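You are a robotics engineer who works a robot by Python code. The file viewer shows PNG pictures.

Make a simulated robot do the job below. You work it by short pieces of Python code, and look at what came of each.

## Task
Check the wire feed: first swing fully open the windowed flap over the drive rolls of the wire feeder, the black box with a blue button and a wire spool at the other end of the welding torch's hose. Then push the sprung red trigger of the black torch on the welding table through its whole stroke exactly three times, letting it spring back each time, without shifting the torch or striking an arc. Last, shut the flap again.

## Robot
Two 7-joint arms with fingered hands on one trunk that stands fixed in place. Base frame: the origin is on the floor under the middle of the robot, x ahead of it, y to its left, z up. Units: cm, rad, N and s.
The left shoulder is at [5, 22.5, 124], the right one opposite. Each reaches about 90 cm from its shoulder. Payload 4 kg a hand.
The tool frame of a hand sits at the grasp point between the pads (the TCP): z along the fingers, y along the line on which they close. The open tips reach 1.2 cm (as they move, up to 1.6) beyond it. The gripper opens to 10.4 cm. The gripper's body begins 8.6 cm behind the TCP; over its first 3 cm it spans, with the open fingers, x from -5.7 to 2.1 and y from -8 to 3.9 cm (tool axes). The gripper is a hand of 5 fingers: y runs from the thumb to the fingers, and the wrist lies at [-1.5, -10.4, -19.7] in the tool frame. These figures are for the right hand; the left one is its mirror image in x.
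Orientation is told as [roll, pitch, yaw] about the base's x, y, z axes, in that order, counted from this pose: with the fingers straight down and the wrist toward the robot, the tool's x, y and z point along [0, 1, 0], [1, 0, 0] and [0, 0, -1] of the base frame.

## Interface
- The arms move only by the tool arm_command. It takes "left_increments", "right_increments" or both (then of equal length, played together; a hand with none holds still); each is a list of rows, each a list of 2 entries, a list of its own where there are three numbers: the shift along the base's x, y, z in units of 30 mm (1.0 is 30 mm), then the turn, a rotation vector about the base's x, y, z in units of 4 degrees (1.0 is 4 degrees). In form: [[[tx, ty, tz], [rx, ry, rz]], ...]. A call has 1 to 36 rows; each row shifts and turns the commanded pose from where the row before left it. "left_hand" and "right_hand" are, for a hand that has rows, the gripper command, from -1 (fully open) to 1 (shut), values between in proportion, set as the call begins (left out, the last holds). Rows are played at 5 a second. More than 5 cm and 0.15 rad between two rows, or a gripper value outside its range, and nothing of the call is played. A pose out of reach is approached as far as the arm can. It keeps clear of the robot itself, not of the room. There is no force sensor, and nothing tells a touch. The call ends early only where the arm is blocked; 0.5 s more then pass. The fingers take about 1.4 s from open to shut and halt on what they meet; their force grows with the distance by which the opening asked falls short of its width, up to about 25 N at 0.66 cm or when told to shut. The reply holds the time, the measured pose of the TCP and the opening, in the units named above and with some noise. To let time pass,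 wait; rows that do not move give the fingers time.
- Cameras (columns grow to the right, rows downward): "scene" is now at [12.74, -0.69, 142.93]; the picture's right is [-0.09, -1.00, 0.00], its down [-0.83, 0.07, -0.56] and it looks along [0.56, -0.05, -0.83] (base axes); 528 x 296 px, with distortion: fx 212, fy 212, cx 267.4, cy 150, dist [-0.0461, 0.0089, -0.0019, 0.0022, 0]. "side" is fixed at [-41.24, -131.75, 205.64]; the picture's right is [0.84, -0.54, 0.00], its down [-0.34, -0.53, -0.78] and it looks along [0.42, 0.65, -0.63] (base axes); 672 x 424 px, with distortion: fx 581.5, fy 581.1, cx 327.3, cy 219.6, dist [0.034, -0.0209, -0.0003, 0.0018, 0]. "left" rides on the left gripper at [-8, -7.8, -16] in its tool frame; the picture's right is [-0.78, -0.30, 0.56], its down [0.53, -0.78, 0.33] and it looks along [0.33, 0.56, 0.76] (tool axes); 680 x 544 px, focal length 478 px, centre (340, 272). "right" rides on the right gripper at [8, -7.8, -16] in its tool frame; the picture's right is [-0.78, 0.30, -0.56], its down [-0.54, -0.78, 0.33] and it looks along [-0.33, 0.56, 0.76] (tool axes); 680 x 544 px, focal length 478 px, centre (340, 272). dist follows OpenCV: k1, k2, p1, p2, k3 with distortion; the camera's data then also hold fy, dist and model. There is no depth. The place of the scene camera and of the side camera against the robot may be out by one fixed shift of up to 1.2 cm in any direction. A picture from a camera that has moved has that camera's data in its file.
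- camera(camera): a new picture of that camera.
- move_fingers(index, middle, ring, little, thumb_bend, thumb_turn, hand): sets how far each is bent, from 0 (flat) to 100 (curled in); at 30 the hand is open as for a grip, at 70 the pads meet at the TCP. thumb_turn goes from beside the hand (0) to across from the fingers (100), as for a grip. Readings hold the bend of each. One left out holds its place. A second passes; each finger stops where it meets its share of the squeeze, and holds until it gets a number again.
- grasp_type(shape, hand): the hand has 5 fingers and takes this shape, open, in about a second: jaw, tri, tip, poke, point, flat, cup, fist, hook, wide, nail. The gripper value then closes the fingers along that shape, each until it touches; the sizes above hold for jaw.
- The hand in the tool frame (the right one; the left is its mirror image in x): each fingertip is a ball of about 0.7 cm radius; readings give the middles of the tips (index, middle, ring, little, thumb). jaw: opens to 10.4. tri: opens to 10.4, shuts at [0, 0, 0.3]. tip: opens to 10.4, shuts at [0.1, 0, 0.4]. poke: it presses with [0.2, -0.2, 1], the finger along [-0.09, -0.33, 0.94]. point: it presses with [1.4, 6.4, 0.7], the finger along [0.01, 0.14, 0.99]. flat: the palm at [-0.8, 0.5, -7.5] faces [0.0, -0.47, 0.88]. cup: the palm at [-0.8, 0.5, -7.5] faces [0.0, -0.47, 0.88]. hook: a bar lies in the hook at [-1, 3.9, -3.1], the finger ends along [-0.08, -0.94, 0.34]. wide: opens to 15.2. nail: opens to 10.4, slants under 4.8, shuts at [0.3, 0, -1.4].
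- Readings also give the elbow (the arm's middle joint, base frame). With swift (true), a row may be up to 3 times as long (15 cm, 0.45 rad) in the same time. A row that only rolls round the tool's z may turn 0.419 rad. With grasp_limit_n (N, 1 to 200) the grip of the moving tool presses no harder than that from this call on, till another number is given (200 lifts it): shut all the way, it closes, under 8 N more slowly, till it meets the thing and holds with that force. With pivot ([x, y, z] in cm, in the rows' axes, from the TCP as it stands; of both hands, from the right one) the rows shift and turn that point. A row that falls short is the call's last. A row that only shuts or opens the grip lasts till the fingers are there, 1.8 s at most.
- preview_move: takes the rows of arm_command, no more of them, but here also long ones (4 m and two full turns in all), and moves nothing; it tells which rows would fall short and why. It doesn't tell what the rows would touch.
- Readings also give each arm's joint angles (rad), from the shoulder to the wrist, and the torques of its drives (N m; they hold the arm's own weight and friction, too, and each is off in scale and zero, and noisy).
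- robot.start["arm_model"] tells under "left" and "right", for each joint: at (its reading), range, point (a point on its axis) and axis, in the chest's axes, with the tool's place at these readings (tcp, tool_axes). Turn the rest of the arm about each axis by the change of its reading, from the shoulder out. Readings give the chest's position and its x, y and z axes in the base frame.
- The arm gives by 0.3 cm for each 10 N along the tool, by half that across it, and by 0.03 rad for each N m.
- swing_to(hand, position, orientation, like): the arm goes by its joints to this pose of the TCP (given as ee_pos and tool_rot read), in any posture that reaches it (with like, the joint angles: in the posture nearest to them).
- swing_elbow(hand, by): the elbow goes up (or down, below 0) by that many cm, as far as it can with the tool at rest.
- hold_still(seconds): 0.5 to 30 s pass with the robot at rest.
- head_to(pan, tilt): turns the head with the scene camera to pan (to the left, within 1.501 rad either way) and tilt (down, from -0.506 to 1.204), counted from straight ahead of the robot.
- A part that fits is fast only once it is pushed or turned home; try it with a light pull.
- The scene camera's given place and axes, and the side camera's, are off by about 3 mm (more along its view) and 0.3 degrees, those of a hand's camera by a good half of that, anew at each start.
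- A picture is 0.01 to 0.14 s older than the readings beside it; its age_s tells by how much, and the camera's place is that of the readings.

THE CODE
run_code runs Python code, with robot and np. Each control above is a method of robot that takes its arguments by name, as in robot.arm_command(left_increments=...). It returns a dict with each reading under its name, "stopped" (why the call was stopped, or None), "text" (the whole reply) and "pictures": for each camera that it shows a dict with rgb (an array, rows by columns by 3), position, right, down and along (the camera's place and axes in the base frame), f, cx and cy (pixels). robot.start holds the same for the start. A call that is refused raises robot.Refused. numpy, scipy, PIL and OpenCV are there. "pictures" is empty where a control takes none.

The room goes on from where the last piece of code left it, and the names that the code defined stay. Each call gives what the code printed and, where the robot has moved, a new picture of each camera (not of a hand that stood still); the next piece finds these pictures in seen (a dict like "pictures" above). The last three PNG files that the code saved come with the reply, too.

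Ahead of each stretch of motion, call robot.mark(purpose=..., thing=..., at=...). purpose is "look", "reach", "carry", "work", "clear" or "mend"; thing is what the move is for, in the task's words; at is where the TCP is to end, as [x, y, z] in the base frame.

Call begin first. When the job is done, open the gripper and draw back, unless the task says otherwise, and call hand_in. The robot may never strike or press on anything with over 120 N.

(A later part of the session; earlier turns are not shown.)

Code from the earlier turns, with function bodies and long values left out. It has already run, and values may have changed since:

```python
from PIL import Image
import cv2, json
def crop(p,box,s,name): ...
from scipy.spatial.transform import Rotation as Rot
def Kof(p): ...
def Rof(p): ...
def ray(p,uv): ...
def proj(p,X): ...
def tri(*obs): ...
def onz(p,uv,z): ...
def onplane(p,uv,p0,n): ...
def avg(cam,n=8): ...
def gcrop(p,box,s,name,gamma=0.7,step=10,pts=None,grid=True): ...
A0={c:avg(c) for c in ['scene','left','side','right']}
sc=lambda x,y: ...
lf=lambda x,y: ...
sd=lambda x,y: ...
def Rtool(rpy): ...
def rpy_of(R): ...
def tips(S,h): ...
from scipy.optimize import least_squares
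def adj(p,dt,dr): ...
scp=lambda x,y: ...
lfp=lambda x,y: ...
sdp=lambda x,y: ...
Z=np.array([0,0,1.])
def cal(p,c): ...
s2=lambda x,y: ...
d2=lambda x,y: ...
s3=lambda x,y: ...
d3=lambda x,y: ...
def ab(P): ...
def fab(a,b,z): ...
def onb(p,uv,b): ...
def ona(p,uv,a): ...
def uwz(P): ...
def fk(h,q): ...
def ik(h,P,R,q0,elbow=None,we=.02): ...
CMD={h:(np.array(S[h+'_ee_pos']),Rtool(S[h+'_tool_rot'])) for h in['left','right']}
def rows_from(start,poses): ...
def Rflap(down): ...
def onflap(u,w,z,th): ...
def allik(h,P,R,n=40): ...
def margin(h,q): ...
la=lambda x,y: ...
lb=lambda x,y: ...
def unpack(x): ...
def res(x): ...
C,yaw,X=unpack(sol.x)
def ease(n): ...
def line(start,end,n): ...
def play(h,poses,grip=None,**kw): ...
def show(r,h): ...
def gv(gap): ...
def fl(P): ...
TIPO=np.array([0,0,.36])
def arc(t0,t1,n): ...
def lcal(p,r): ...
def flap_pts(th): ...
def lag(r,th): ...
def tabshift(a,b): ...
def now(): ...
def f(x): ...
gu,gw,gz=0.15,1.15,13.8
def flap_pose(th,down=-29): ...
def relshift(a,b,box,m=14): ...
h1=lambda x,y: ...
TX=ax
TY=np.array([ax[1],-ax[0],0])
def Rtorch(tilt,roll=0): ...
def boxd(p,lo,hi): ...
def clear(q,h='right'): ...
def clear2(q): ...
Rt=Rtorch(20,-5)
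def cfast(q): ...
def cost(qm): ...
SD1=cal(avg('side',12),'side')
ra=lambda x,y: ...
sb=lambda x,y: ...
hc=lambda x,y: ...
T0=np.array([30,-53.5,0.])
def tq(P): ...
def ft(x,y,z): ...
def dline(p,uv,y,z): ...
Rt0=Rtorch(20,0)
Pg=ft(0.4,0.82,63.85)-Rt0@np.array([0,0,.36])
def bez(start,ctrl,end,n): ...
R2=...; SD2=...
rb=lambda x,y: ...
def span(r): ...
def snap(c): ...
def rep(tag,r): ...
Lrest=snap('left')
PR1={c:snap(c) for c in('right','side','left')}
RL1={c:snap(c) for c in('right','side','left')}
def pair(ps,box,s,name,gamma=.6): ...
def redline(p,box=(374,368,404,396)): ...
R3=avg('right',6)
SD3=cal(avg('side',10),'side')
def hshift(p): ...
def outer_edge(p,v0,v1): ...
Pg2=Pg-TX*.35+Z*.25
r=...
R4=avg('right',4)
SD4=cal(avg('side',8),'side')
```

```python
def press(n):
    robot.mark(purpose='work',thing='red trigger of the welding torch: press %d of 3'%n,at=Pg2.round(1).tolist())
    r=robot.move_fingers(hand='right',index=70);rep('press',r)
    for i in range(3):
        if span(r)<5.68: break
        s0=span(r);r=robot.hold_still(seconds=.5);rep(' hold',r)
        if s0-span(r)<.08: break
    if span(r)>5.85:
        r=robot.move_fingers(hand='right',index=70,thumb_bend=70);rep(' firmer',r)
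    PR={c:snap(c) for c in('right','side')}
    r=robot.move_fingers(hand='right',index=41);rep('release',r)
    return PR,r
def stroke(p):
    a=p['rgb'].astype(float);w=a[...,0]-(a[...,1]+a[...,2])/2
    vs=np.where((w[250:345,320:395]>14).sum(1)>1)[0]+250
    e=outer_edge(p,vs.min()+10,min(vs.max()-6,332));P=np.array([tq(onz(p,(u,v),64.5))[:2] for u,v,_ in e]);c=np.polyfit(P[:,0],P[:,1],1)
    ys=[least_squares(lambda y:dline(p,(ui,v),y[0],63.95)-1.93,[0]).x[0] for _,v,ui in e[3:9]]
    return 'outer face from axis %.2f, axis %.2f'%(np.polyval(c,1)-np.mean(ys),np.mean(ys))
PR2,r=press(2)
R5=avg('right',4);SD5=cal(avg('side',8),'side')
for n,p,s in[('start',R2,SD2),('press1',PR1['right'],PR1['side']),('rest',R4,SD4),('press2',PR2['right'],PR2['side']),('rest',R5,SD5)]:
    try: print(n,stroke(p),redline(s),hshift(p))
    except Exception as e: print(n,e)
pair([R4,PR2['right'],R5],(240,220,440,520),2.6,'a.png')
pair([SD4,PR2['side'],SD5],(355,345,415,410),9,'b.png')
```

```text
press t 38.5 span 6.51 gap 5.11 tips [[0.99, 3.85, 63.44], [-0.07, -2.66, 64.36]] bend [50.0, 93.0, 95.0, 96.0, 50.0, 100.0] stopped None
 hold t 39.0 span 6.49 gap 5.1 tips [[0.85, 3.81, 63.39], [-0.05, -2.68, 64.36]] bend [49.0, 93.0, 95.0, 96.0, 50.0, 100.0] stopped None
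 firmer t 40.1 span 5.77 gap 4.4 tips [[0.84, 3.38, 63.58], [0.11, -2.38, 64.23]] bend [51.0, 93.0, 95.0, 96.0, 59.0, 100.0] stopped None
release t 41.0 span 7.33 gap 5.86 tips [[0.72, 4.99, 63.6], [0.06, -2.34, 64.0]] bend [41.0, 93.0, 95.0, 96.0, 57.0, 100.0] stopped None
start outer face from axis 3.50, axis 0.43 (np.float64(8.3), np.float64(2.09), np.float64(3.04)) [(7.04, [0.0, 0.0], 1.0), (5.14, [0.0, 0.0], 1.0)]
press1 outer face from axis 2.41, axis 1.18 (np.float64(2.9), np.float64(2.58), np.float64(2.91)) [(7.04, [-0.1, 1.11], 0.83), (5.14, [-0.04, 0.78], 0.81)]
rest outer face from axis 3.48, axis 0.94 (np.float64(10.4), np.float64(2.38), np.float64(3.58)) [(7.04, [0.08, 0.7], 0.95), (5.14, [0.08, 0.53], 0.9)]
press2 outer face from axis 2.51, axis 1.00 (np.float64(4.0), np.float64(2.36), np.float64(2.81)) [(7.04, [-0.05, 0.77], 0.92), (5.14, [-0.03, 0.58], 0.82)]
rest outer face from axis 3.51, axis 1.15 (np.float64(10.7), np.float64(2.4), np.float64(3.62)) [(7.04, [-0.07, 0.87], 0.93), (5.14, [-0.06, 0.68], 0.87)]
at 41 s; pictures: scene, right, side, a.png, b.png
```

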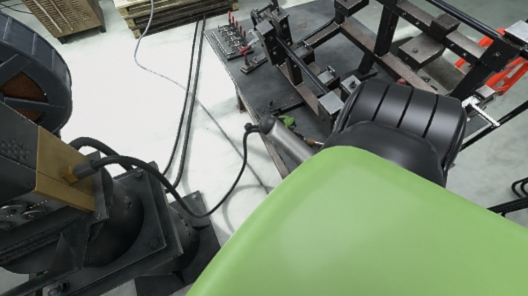

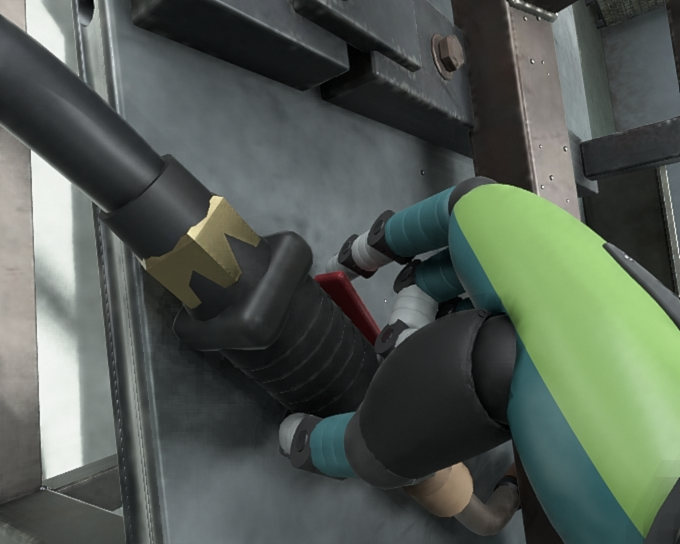

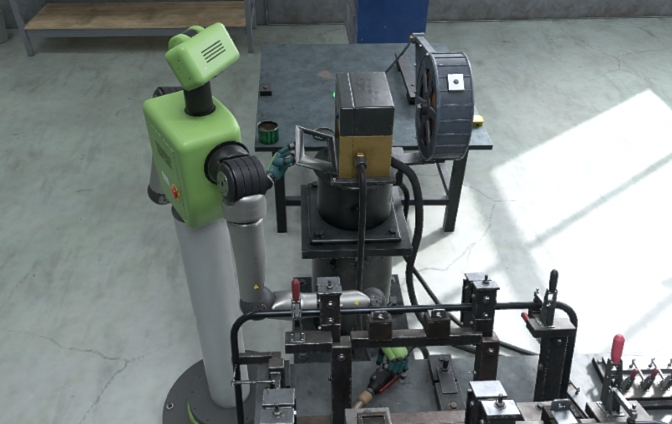

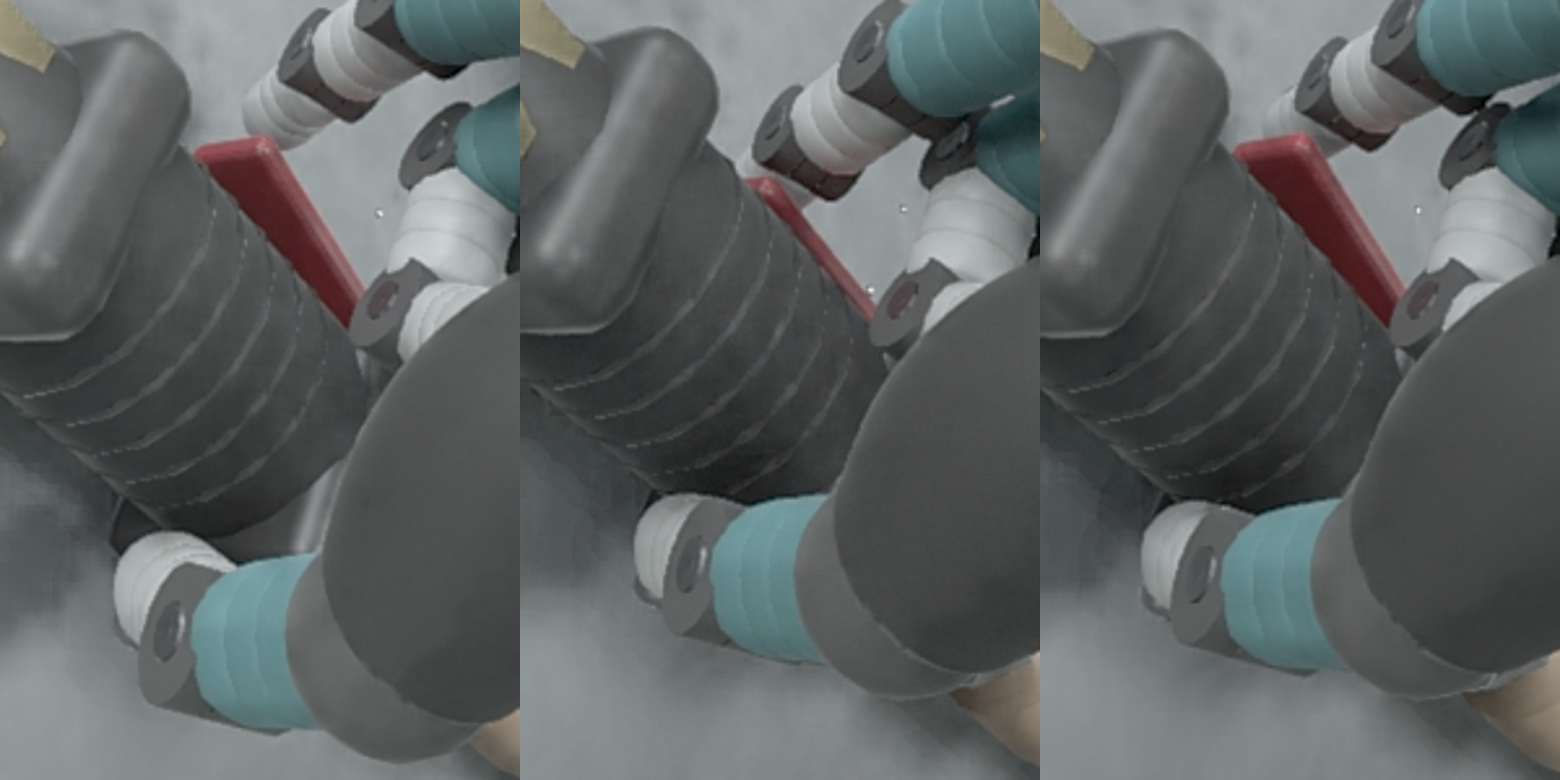

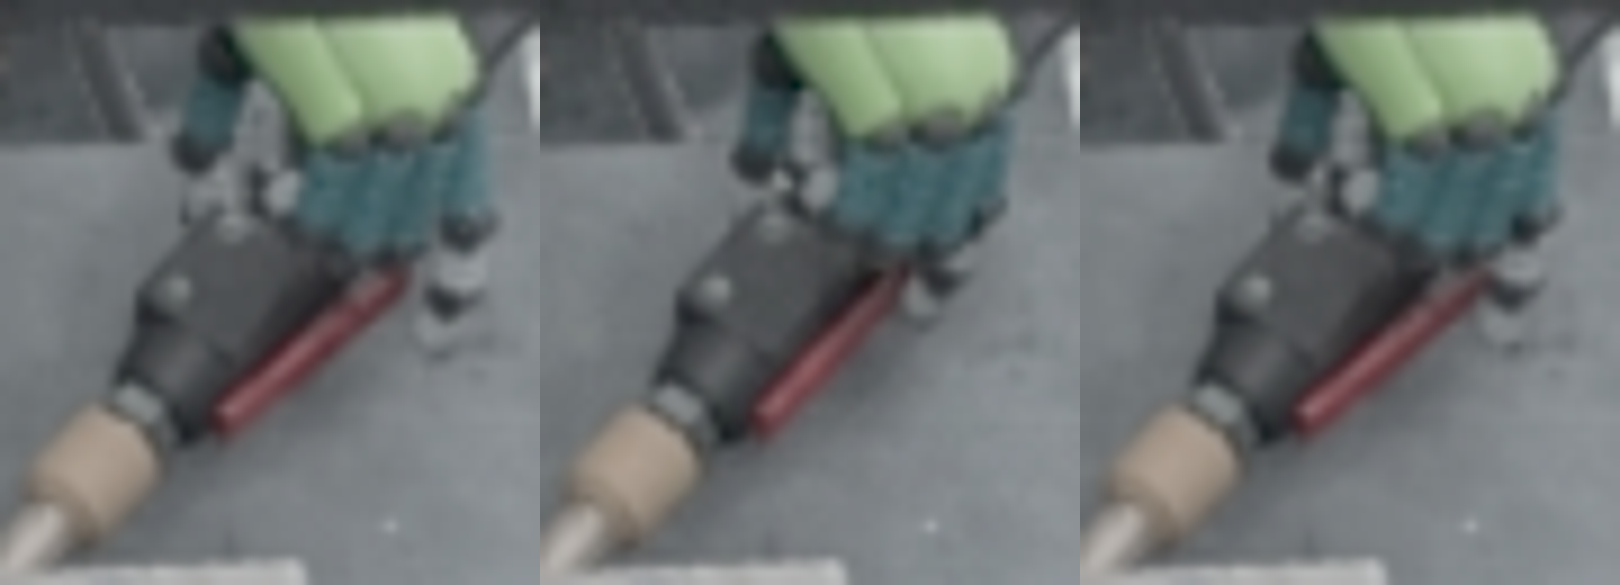

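```python
L5=avg('left',6);H5=avg('scene',8)
def diff(a,b,name,s=2):
    A=a['rgb'].astype(float);B=b['rgb'].astype(float);B*=A.mean()/B.mean()
    d=np.clip(np.abs(cv2.GaussianBlur(A-B,(0,0),1)).max(2)*6,0,255).astype(np.uint8)
    Image.fromarray(np.vstack([d,cv2.cvtColor(b['rgb'],cv2.COLOR_RGB2GRAY)])).resize((int(d.shape[1]*s),int(d.shape[0]*2*s))).save(name)
diff(SD2,SD5,'a.png',1.5)
pair([Lrest,PR1['left'],RL1['left'],L5],(400,320,540,520),3,'b.png')
pair([R2,PR1['right'],R4,PR2['right'],R5],(410,440,540,544),3,'c.png')
```

```text
at 41 s; pictures: a.png, b.png, c.png
```

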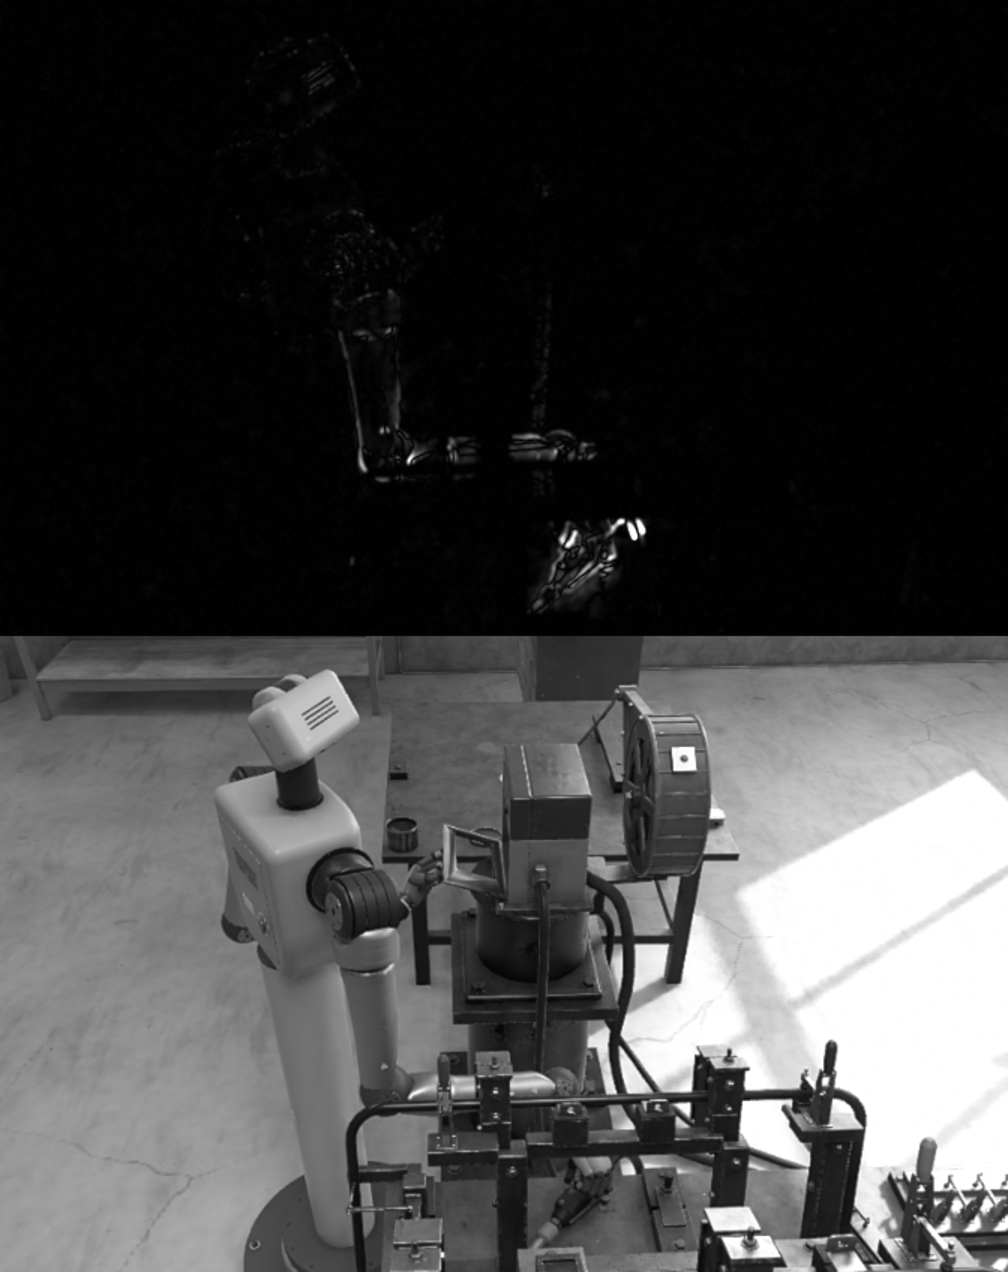

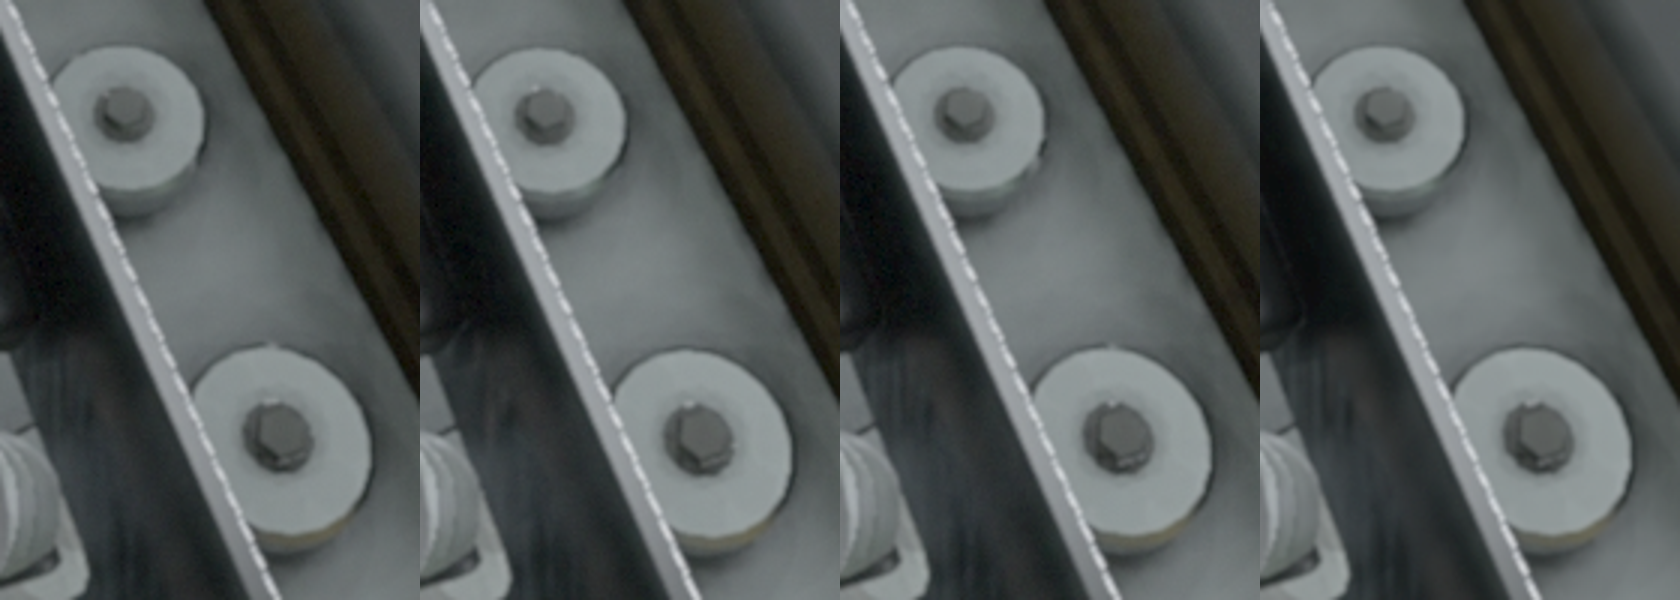

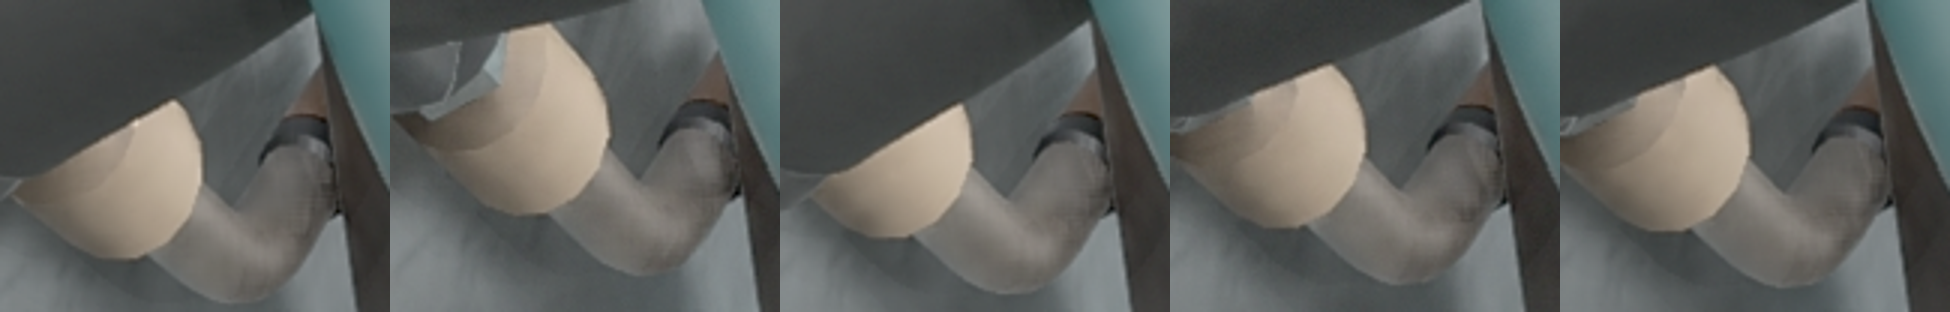

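```python
from scipy.ndimage import map_coordinates, gaussian_filter
AY,AZ=0.03+.25,64.0+.1      # axis in the reference picture R2
MT=np.array([TX,TY,Z])
def tray(p,uv):
    o,v=ray(p,uv);return MT@(o-T0)-np.array([0,AY,AZ]),MT@v
def hitcyl(o,v,r):
    a=v[1]**2+v[2]**2;b=o[1]*v[1]+o[2]*v[2];t0=-b/a;d=np.hypot(*(o+v*t0)[1:])
    if d>=r*.96: return o+v*t0,True,d
    return o+v*(t0-np.sqrt((r*r-d*d)/a)),False,d
def hitbox(o,v,lo,hi):
    ts=np.linspace(5,30,1000);P=o+ts[:,None]*v;d=np.linalg.norm(np.maximum(0,np.maximum(lo-P,P-hi)),axis=1);return P[np.argmin(d+1e-6*ts)]
def lum(p):
    g=(p['rgb'].astype(float)/255).mean(2)**.6;return gaussian_filter(g,.9)
REG={'sleeve':([(88,236),(160,170),(208,215),(135,288)],1.3),
     'brass':([(140,284),(212,214),(260,255),(256,272),(240,305),(195,338)],1.5),
     'flange':([(166,345),(186,338),(245,340),(275,262),(262,248),(298,244),(318,270),(312,292),(280,372),(255,378),(185,376)],None),
     'grip':([(228,380),(284,370),(312,300),(330,310),(372,358),(366,385),(350,425),(300,436)],1.93),
     'collar':([(414,505),(470,480),(482,495),(472,522),(450,531),(428,522)],1.85),
     'neck':([(462,524),(480,505),(492,512),(500,492),(517,482),(519,510),(505,542),(480,543)],.8)}
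G=lum(R2);gy,gx=np.gradient(G);mag=np.hypot(gx,gy);E=[]
for k,(poly,rad) in REG.items():
    m=np.zeros(G.shape,np.uint8);cv2.fillPoly(m,[np.array(poly,np.int32)],1)
    for v,u in zip(*np.where((m>0)&(mag>.012))):
        n=np.array([gx[v,u],gy[v,u]])/mag[v,u];s=map_coordinates(mag,[v+n[1]*np.array([-1,0,1]),u+n[0]*np.array([-1,0,1])],order=1)
        if s[1]<s[0] or s[1]<=s[2]:continue
        uv=np.array([u,v])+n*.5*(s[0]-s[2])/(s[0]-2*s[1]+s[2]);o,d=tray(R2,uv)
        if k=='flange':P=hitbox(o,d,np.array([4.6,-2,-2]),np.array([5.9,2,2]));sil=False
        elif k=='neck':P=o+d*((0.3-o[2])/d[2]);sil=False
        else:P,sil,_=hitcyl(o,d,rad);sil=sil or k in('collar','sleeve','grip')
        E.append((k,uv,n,P,sil))
EP=np.array([e[3] for e in E]);EN=np.array([e[2] for e in E]);ES=np.array([e[4] for e in E]);EK=np.array([e[0] for e in E]);print({k:int((EK==k).sum()) for k in REG})
def world(P,x,sil=None):
    Pr=P@Rot.from_rotvec([x[3],0,0]).as_matrix().T
    if sil is not None:Pr=np.where(sil[:,None],P,Pr)
    Q=Pr@Rot.from_rotvec([0,x[4],x[5]]).as_matrix().T+x[:3]+np.array([0,AY,AZ]);return T0+Q@MT
def fitpose(p,sh):
    g=lum(p);gy,gx=np.gradient(g);x=np.array([0,sh,0,0,0,sh*.065])
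    for W in(7,5,3,2,1.5,1.5):
        uv=proj(p,world(EP,x,ES));ss=np.arange(-W,W+.01,.1);Q=uv[:,None]+EN[:,None]*ss[None,:,None]
        d=map_coordinates(gx,[Q[...,1],Q[...,0]],order=3)*EN[:,:1]+map_coordinates(gy,[Q[...,1],Q[...,0]],order=3)*EN[:,1:]
        i=d.argmax(1);ok=(d.max(1)>.007)&(i>0)&(i<len(ss)-1);tg=Q[np.arange(len(i)),i]
        s=least_squares(lambda x:((proj(p,world(EP,x,ES))-tg)*EN).sum(1)[ok],x,loss='cauchy',f_scale=.5);x=s.x
    return x,np.median(np.abs(s.fun)).round(2),ok.mean().round(2)
def trig_edge(p):
    a=gaussian_filter(p['rgb'].astype(float),(.6,.6,0));w=a[...,0]-(a[...,1]+a[...,2])/2;out=[]
    vs=np.where((w[250:345,320:395]>14).sum(1)>1)[0]+250
    for v in range(vs.min()+14,min(vs.max()-8,326)):
        row=w[v,320:395];us=np.where(row>14)[0]
        if not len(us):continue
        u=us.max();pk=row[max(0,u-4):u+1].max();j=u+3
        while row[j]<pk/2:j-=1
        out.append((320+j+(row[j]-pk/2)/(row[j]-row[j+1]),v))
    return out
def trig_angle(p,x,zt=.65):
    A=np.array([world(np.zeros((1,3)),x)[0]]+[world(np.eye(3)[[i]],x)[0] for i in range(3)]);o0=A[0];B=A[1:]-o0;L=[]
    for uv in trig_edge(p):
        o,v=ray(p,uv);o=B@(o-o0);v=B@v;L.append(o+v*(zt-o[2])/v[2])
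    L=np.array(L);ang=np.degrees(np.arctan2(L[:,1]-2.33,L[:,0]+6.9));return round(float(np.median(ang)),2),round(float(ang.std()),2)
def analyse(n,p,sh):
    x,e,ok=fitpose(p,sh);print(n,'shift',x[:3].round(2),'roll,pitch,yaw',np.degrees(x[3:]).round(1),e,ok,'trigger',trig_angle(p,x));return x
for n,p,sh in[('start',R2,0),('press1',PR1['right'],.7),('rest',R3,.55),('rest',R4,.45),('press2',PR2['right'],.5),('rest',R5,.55)]: x=analyse(n,p,sh)
x,_,_=fitpose(PR1['right'],.7);gcrop(PR1['right'],(80,130,540,544),2.8,'a.png',pts=proj(PR1['right'],world(EP,x,ES))[::4],grid=False)
```

```text
{'sleeve': 330, 'brass': 565, 'flange': 876, 'grip': 1264, 'collar': 170, 'neck': 241}
start shift [ 0.  0. -0.] roll,pitch,yaw [ 0. -0. -0.] 0.1 1.0 trigger (7.08, 0.13)
press1 shift [0.02 0.66 0.11] roll,pitch,yaw [-3.2  0.3  2.5] 0.4 0.75 trigger (0.04, 0.19)
rest shift [0.1  0.52 0.06] roll,pitch,yaw [-0.8  0.2  2.1] 0.3 0.84 trigger (7.03, 0.28)
rest shift [ 0.07  0.48 -0.03] roll,pitch,yaw [-0.1  0.1  1.9] 0.4 0.88 trigger (7.1, 0.23)
press2 shift [0.04 0.48 0.1 ] roll,pitch,yaw [-0.1  0.2  1.8] 0.4 0.87 trigger (0.09, 0.18)
rest shift [-0.03  0.61  0.06] roll,pitch,yaw [-0.   0.2  1.7] 0.4 0.87 trigger (7.08, 0.24)
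at 41 s; pictures: a.png
```

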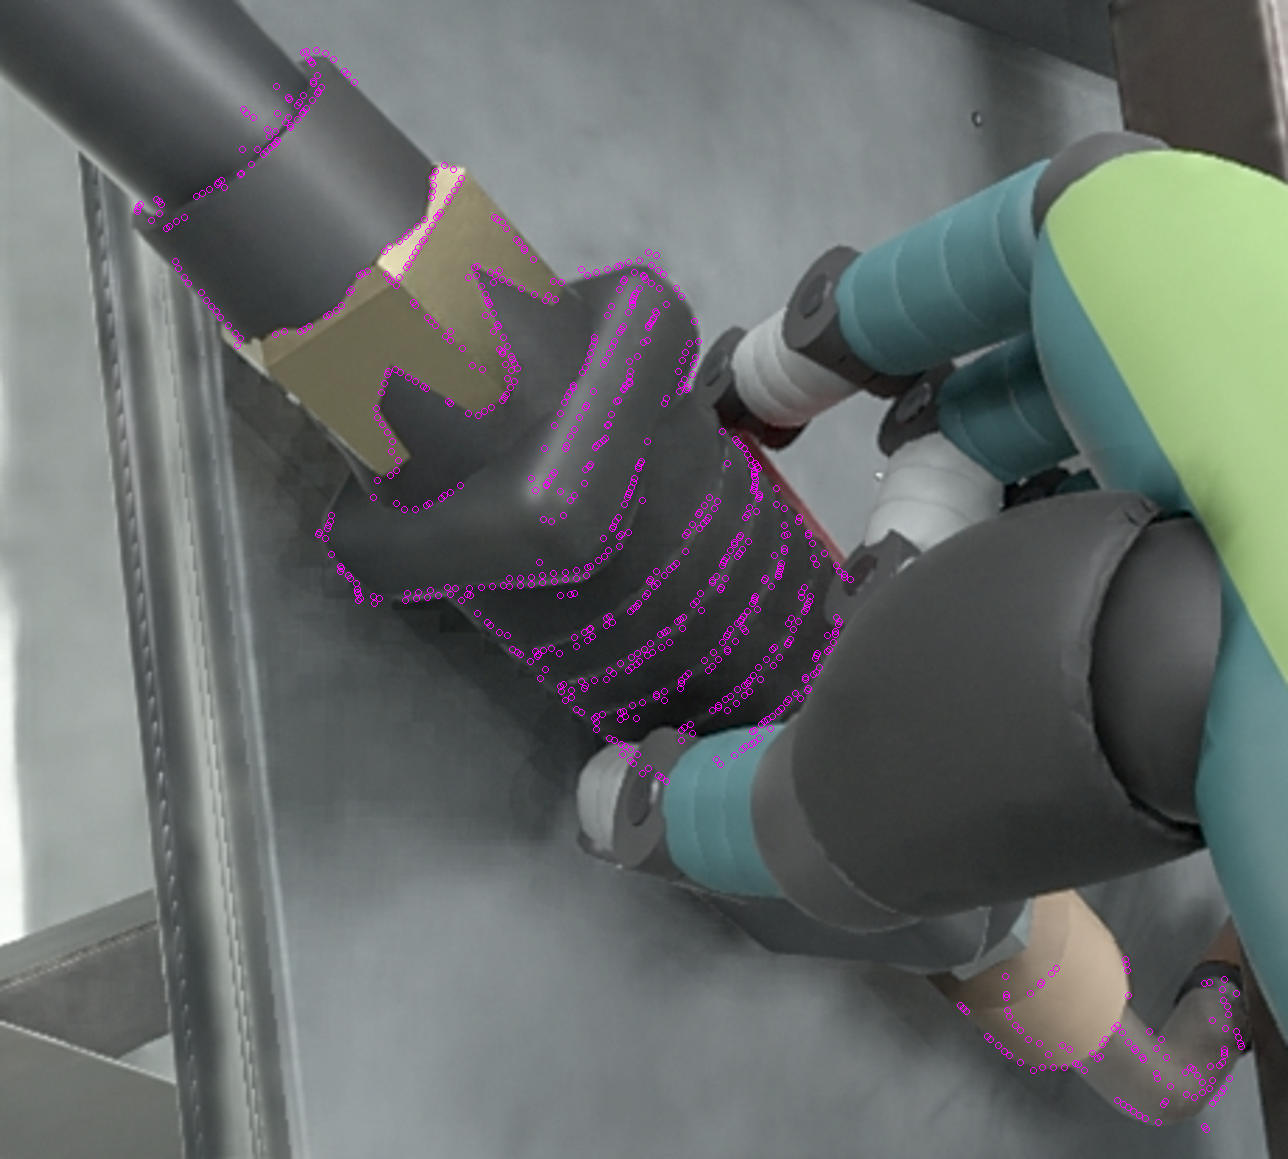

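```python
robot.mark(purpose='work',thing='red trigger of the welding torch: press 3 of 3',at=Pg2.round(1).tolist())
r=robot.move_fingers(hand='right',index=70);rep('press',r)
PR3a=snap('right')
if span(r)>5.8:
    r=robot.move_fingers(hand='right',index=70,thumb_bend=70);rep(' firmer',r)
if span(r)>5.88:
    r=robot.hold_still(seconds=.5);rep(' hold',r)
PR3={c:snap(c) for c in('right','side')}
r=robot.move_fingers(hand='right',index=39);rep('release',r)
R6=avg('right',4);SD6=cal(avg('side',8),'side')
for n,p,sh in[('press3a',PR3a,.5),('press3',PR3['right'],.5),('rest',R6,.55)]: x=analyse(n,p,sh)
print(redline(PR3['side']),redline(SD6))
pair([R5,PR3['right'],R6],(240,220,440,520),2.6,'a.png')
```

```text
press t 42.2 span 5.74 gap 4.31 tips [[0.74, 3.43, 63.47], [0.09, -2.31, 64.05]] bend [53.0, 93.0, 95.0, 96.0, 58.0, 100.0] stopped None
release t 43.5 span 8.17 gap 6.74 tips [[0.76, 5.51, 63.7], [0.04, -2.66, 64.01]] bend [37.0, 93.0, 95.0, 96.0, 40.0, 100.0] stopped None
press3a shift [ 0.04  0.42 -0.1 ] roll,pitch,yaw [0.  0.2 1.5] 0.3 0.89 trigger (-0.03, 0.2)
press3 shift [ 0.04  0.42 -0.1 ] roll,pitch,yaw [0.  0.2 1.5] 0.3 0.9 trigger (-0.02, 0.19)
rest shift [-0.07  0.58 -0.13] roll,pitch,yaw [0.  0.1 1.7] 0.4 0.86 trigger (7.02, 0.23)
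(np.float64(3.7), np.float64(2.32), np.float64(2.74)) (np.float64(10.5), np.float64(2.38), np.float64(3.59))
at 43 s; pictures: scene, right, side, a.png
```

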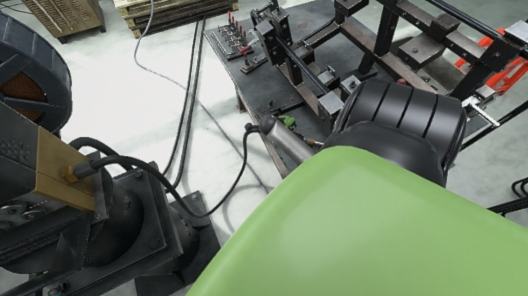

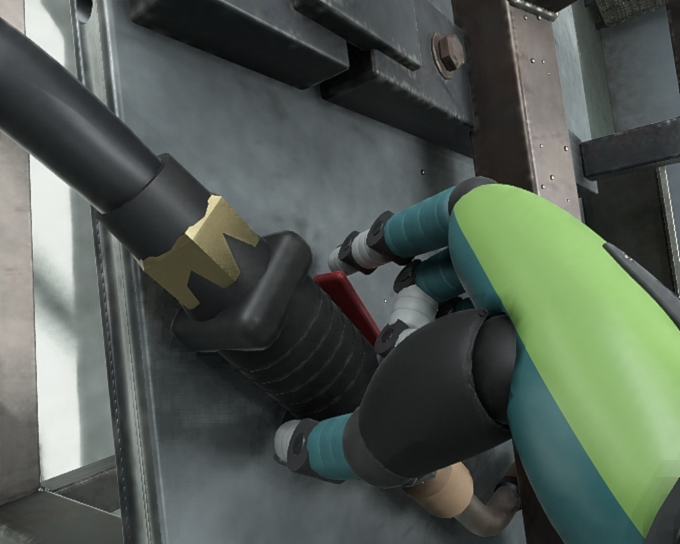

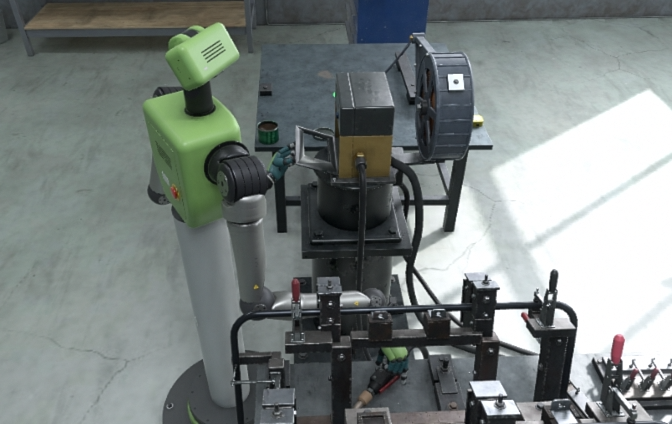

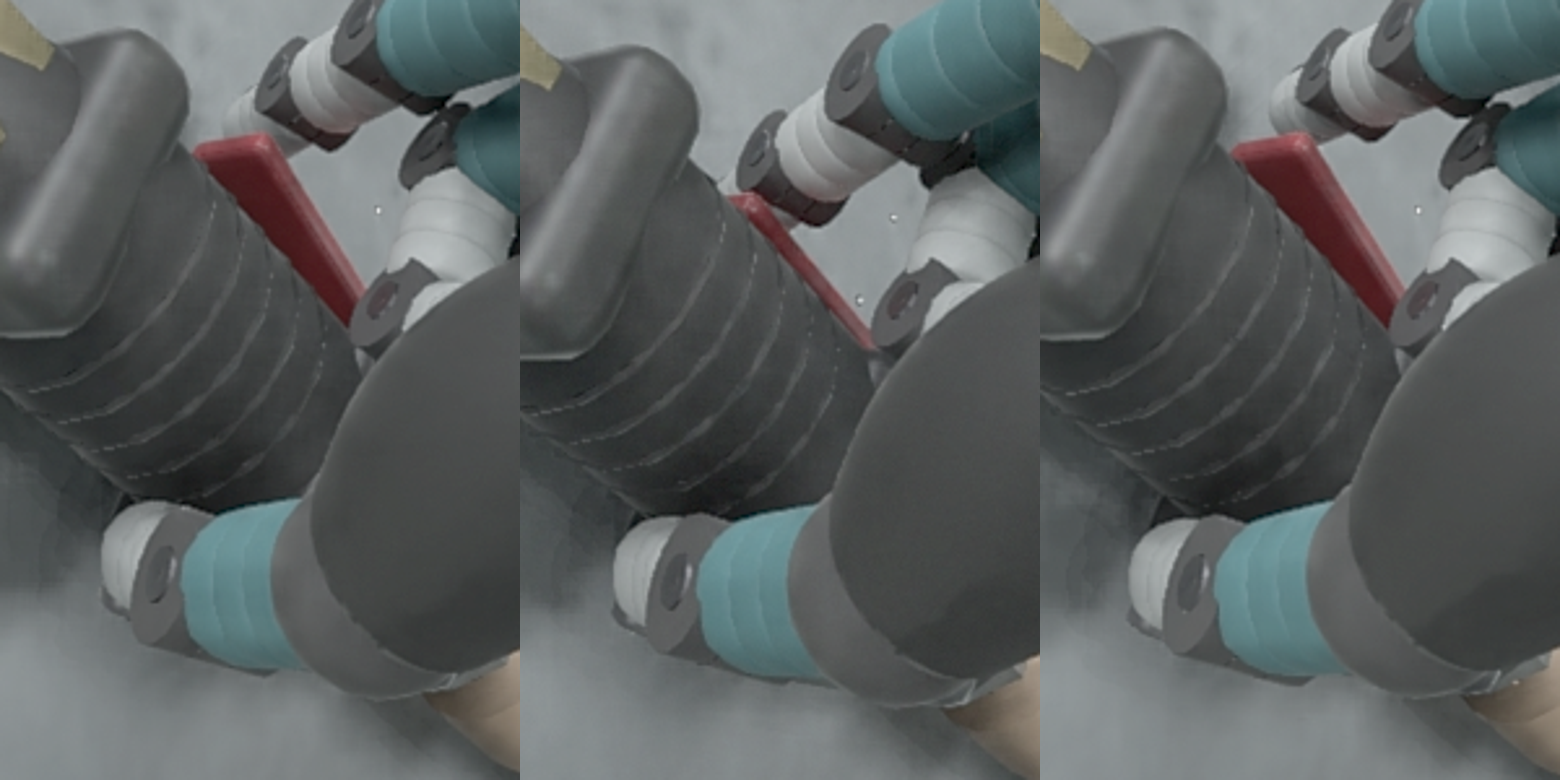

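```python
Pout=Pg+fab(6,15,17)
path=bez(CMD['right'],Pg2-Rt0[:,2]*9,(Pout,Rt),13)
q=np.array(r['right_joint angles'])
for P,R in path[1::2]:
    q,e=ik('right',P,R,q);print(tq(P),ab(fk('right',q)[2][3]),clear(q))
robot.mark(purpose='clear',thing='welding torch',at=Pout.round(1).tolist())
r=play('right',path[:6],grip=-1);print(ab(r['right_elbow']),clear(np.array(r['right_joint angles'])))
if r['stopped'] is None and ab(r['right_elbow'])[1]>-26.8:
    r=play('right',path[6:]);print(ab(r['right_elbow']),clear2(np.array(r['right_joint angles'])))
SD7=cal(avg('side',8),'side');print(redline(SD7),'screw2',relshift(SD1,SD7,(367,371,380,382),4),'collar',relshift(SD1,SD7,(355,388,374,405),4))
```

```text
[ 0.85  0.77 66.05] [ 17.1 -26.1  90.2] (np.float64(1.1), 't1')
[ 2.35  0.48 68.73] [ 17.5 -25.7  90.1] (np.float64(1.7), 'beam')
[ 4.85 -0.23 72.  ] [ 18.5 -24.7  89.9] (np.float64(3.0), 't1')
[ 8.2  -1.39 75.38] [ 20.2 -23.   89.8] (np.float64(4.8), 't1')
[11.84 -2.79 78.39] [ 22.3 -20.8  89.8] (np.float64(6.5), 't1')
[14.87 -4.02 80.56] [ 24.3 -18.7  90.1] (np.float64(7.1), 't1')
t 45.1 stopped None pos [34.53, -51.7, 72.02] err [ 0.03 -0.03  0.02] [ 0.002  0.003 -0.002] gap 9.46
  tips [[0.08, 5.8, 0.19], [-0.93, -0.39, -4.68], [-2.38, -0.67, -5.53], [-3.55, -0.88, -6.2], [-0.09, -5.87, 0.18]] bend [32.0, 93.0, 95.0, 96.0, 32.0, 97.0]
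  q [-0.089, 0.213, 0.286, 1.679, -0.518, -1.492, 0.85] tau [6.66, 4.43, 2.09, 6.42, -0.75, 0.19, -0.12] elbow [3.91, -30.52, 90.0]
[ 18.6 -24.5  90. ] (np.float64(3.1), 't1')
t 47.0 stopped None pos [43.29, -44.19, 81.15] err [-0.17 -0.08 -0.04] [-0.001  0.003 -0.001] gap 9.46
  tips [[0.08, 5.8, 0.19], [-0.93, -0.39, -4.68], [-2.38, -0.67, -5.53], [-3.55, -0.88, -6.2], [-0.09, -5.87, 0.18]] bend [32.0, 93.0, 95.0, 96.0, 32.0, 97.0]
  q [0.154, 0.202, 0.063, 1.735, -0.627, -1.796, 0.827] tau [10.65, 1.66, 0.86, 7.1, -0.89, 0.12, -0.2] elbow [11.95, -30.0, 90.45]
[ 25.3 -20.   90.4] (np.float64(5.7), 't1')
(np.float64(10.4), np.float64(2.4), np.float64(3.59)) screw2 (1.14, 0.6, 0.98) collar (0.37, 0.29, 0.98)
at 48 s; pictures: scene, right, side
```

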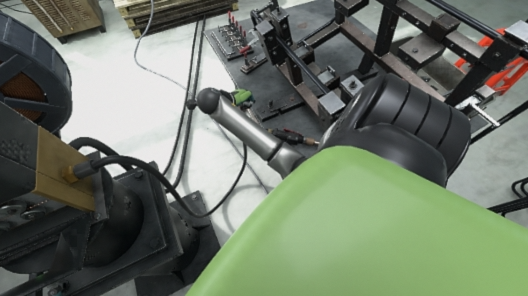

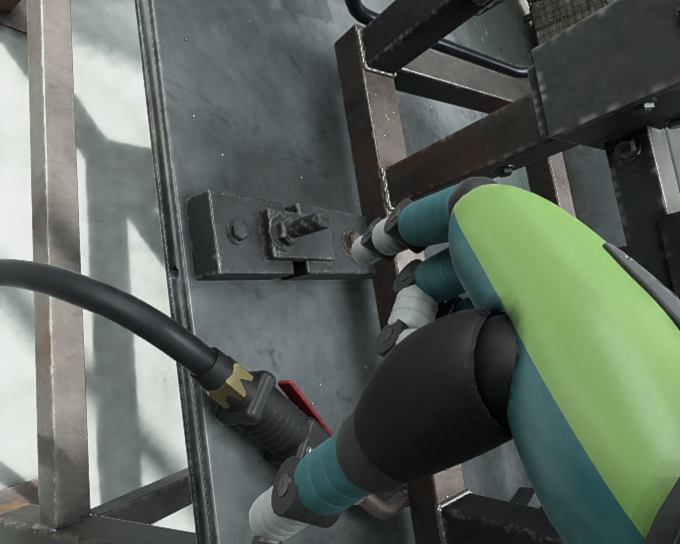

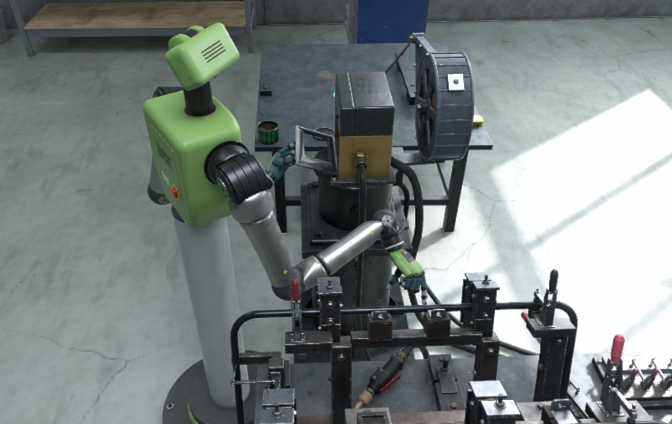

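```python
ql=np.array(r['left_joint angles'])
def close_pose(th,d_end):
    s=th/70.2;R=Rflap(d_end+(-29-d_end)*s);return (onflap(gu,gw,13.63+.17*s,th)-R@TIPO,R)
for d_end in(-29,-20,-10):
    q=ql.copy();print('d_end',d_end)
    for i,th in enumerate(np.linspace(70.2,0,15)):
        q,e=ik('left',*close_pose(th,d_end),q)
        if i%2==0: print('  ',round(th),q.round(2),fk('left',q)[2][3].round(0))
    print(robot.preview_move(left_increments=rows_from(CMD['left'],[close_pose(70.2*(1-s),d_end) for s in ease(16)]))['text'])
```

```text
d_end -29
   70 [-0.25  0.24 -0.15  1.61  0.69  0.73  1.38] [-2. 31. 91.]
   60 [-0.25  0.22 -0.12  1.68  0.7   0.66  1.34] [-2. 30. 90.]
   50 [-0.24  0.2  -0.11  1.73  0.72  0.59  1.29] [-1. 29. 90.]
   40 [-0.21  0.16 -0.09  1.76  0.73  0.52  1.24] [-0. 28. 90.]
   30 [-0.16  0.12 -0.08  1.77  0.73  0.47  1.2 ] [ 1. 27. 89.]
   20 [-0.11  0.08 -0.07  1.76  0.74  0.42  1.16] [ 3. 25. 89.]
   10 [-0.06  0.04 -0.07  1.73  0.73  0.39  1.13] [ 5. 24. 89.]
   0 [ 0.    0.01 -0.08  1.68  0.72  0.39  1.11] [ 7. 23. 89.]
every row is in reach
left fingertips at the last pose, as now bent (base frame): [[62.2, 24.9, 101.8], [56.1, 22.4, 98.5], [56.0, 22.1, 96.7], [56.0, 21.9, 95.3], [57.2, 16.4, 101.8]]
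d_end -20
   70 [-0.25  0.24 -0.15  1.61  0.69  0.73  1.38] [-2. 31. 91.]
   60 [-0.26  0.22 -0.11  1.7   0.71  0.63  1.32] [-2. 30. 90.]
   50 [-0.25  0.19 -0.08  1.76  0.73  0.53  1.25] [-2. 29. 90.]
   40 [-0.23  0.14 -0.05  1.81  0.74  0.43  1.19] [-1. 27. 90.]
   30 [-0.19  0.08 -0.03  1.84  0.74  0.33  1.12] [ 0. 25. 89.]
   20 [-0.14  0.02  0.    1.84  0.73  0.24  1.06] [ 2. 23. 89.]
   10 [-0.09 -0.05  0.02  1.83  0.71  0.17  1.01] [ 4. 21. 89.]
   0 [-0.03 -0.1   0.04  1.8   0.69  0.12  0.97] [ 6. 19. 89.]
every row is in reach
left fingertips at the last pose, as now bent (base frame): [[62.3, 24.9, 101.8], [55.7, 22.6, 99.1], [55.4, 22.5, 97.4], [55.1, 22.4, 96.0], [57.2, 16.4, 101.8]]
d_end -10
   70 [-0.25  0.24 -0.15  1.61  0.69  0.73  1.38] [-2. 31. 91.]
   60 [-0.27  0.22 -0.1   1.72  0.71  0.6   1.3 ] [-2. 30. 91.]
   50 [-0.27  0.17 -0.06  1.8   0.73  0.45  1.21] [-2. 28. 90.]
   40 [-0.25  0.1  -0.01  1.87  0.74  0.31  1.12] [-2. 26. 90.]
   30 [-0.21  0.01  0.05  1.91  0.72  0.16  1.05] [-0. 23. 89.]
   20 [-0.15 -0.09  0.1   1.93  0.67  0.02  0.98] [ 2. 20. 89.]
   10 [-0.09 -0.18  0.14  1.93  0.61 -0.09  0.94] [ 4. 16. 90.]
   0 [-0.02 -0.26  0.17  1.91  0.54 -0.18  0.9 ] [ 6. 14. 90.]
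every row is in reach
left fingertips at the last pose, as now bent (base frame): [[62.2, 24.8, 101.7], [55.3, 22.8, 100.0], [54.7, 22.8, 98.2], [54.3, 22.8, 97.0], [57.2, 16.4, 101.8]]
at 52 s; pictures: scene, side
```

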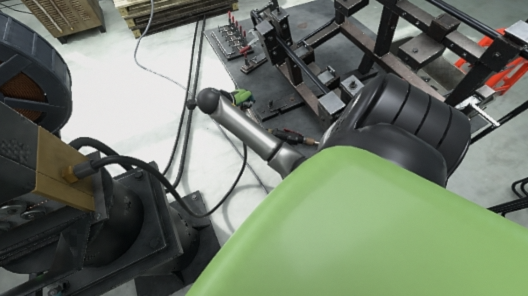

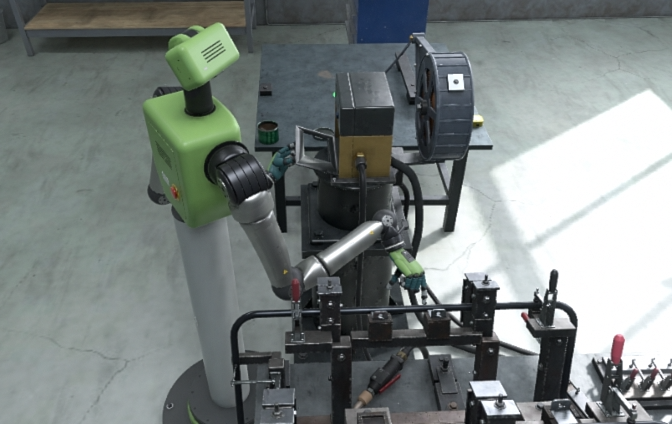

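```python
robot.mark(purpose='look',thing='windowed flap of the wire feeder',at=CMD['left'][0].round(1).tolist())
robot.head_to(pan=-0.089,tilt=0.979)
robot.mark(purpose='reach',thing='tab of the windowed flap',at=CMD['left'][0].round(1).tolist())
r=play('left',[CMD['left']],grip=1,grasp_limit_n=15)
if r['left_finger_gap']>6:
    robot.mark(purpose='work',thing='windowed flap: shut it',at=close_pose(0,-29)[0].round(1).tolist())
    r=play('left',[close_pose(70.2*(1-s),-29) for s in ease(16)])
    print([fl(t) for t in tips(r,'left')[[0,4]]])
    L8=lcal(avg('left',4),r);SD8=cal(avg('side',6),'side');SC8=cal(avg('scene',6),'scene')
    gcrop(L8,(260,100,560,544),2.6,'a.png',pts=proj(L8,list(flap_pts(0))+[X['green']]),step=20)
    pair([A0['side'],SD8],(315,90,365,160),10,'b.png')
    pair([A0['scene'],SC8],(135,65,240,150),7,'c.png')
```

```text
t 56.1 stopped None pos [49.13, 26.8, 91.4] err [ 0.09 -0.11  0.04] [-0.001 -0.001 -0.004] gap 6.84
  tips [[-0.03, 4.21, 0.45], [0.87, -0.45, -5.48], [2.43, -0.68, -6.01], [3.66, -0.71, -6.68], [0.02, -3.71, 0.28]] bend [42.0, 98.0, 99.0, 100.0, 47.0, 100.0]
  q [-0.251, 0.246, -0.15, 1.606, 0.686, 0.733, 1.384] tau [4.15, 3.57, 1.82, 7.09, -0.39, 0.99, -0.05] elbow [-1.84, 30.36, 90.74]
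t 59.7 stopped None pos [59.44, 21.07, 101.5] err [-0.08  0.19 -0.09] [ 0.    -0.001 -0.004] gap 6.64
  tips [[0.1, 4.21, 0.43], [0.83, -0.3, -5.88], [2.45, -0.48, -6.49], [3.65, -0.48, -7.01], [0.02, -3.71, 0.28]] bend [42.0, 100.0, 100.0, 100.0, 48.0, 100.0]
  q [-0.002, 0.021, -0.086, 1.682, 0.735, 0.391, 1.11] tau [12.06, -0.49, -0.43, 8.46, -0.59, 0.68, -0.1] elbow [6.8, 23.16, 88.82]
[array([ 4.49,  1.18, 13.5 ]), array([-3.43,  1.39, 13.48])]
at 63 s; pictures: scene, left, side, a.png, b.png, c.png
```

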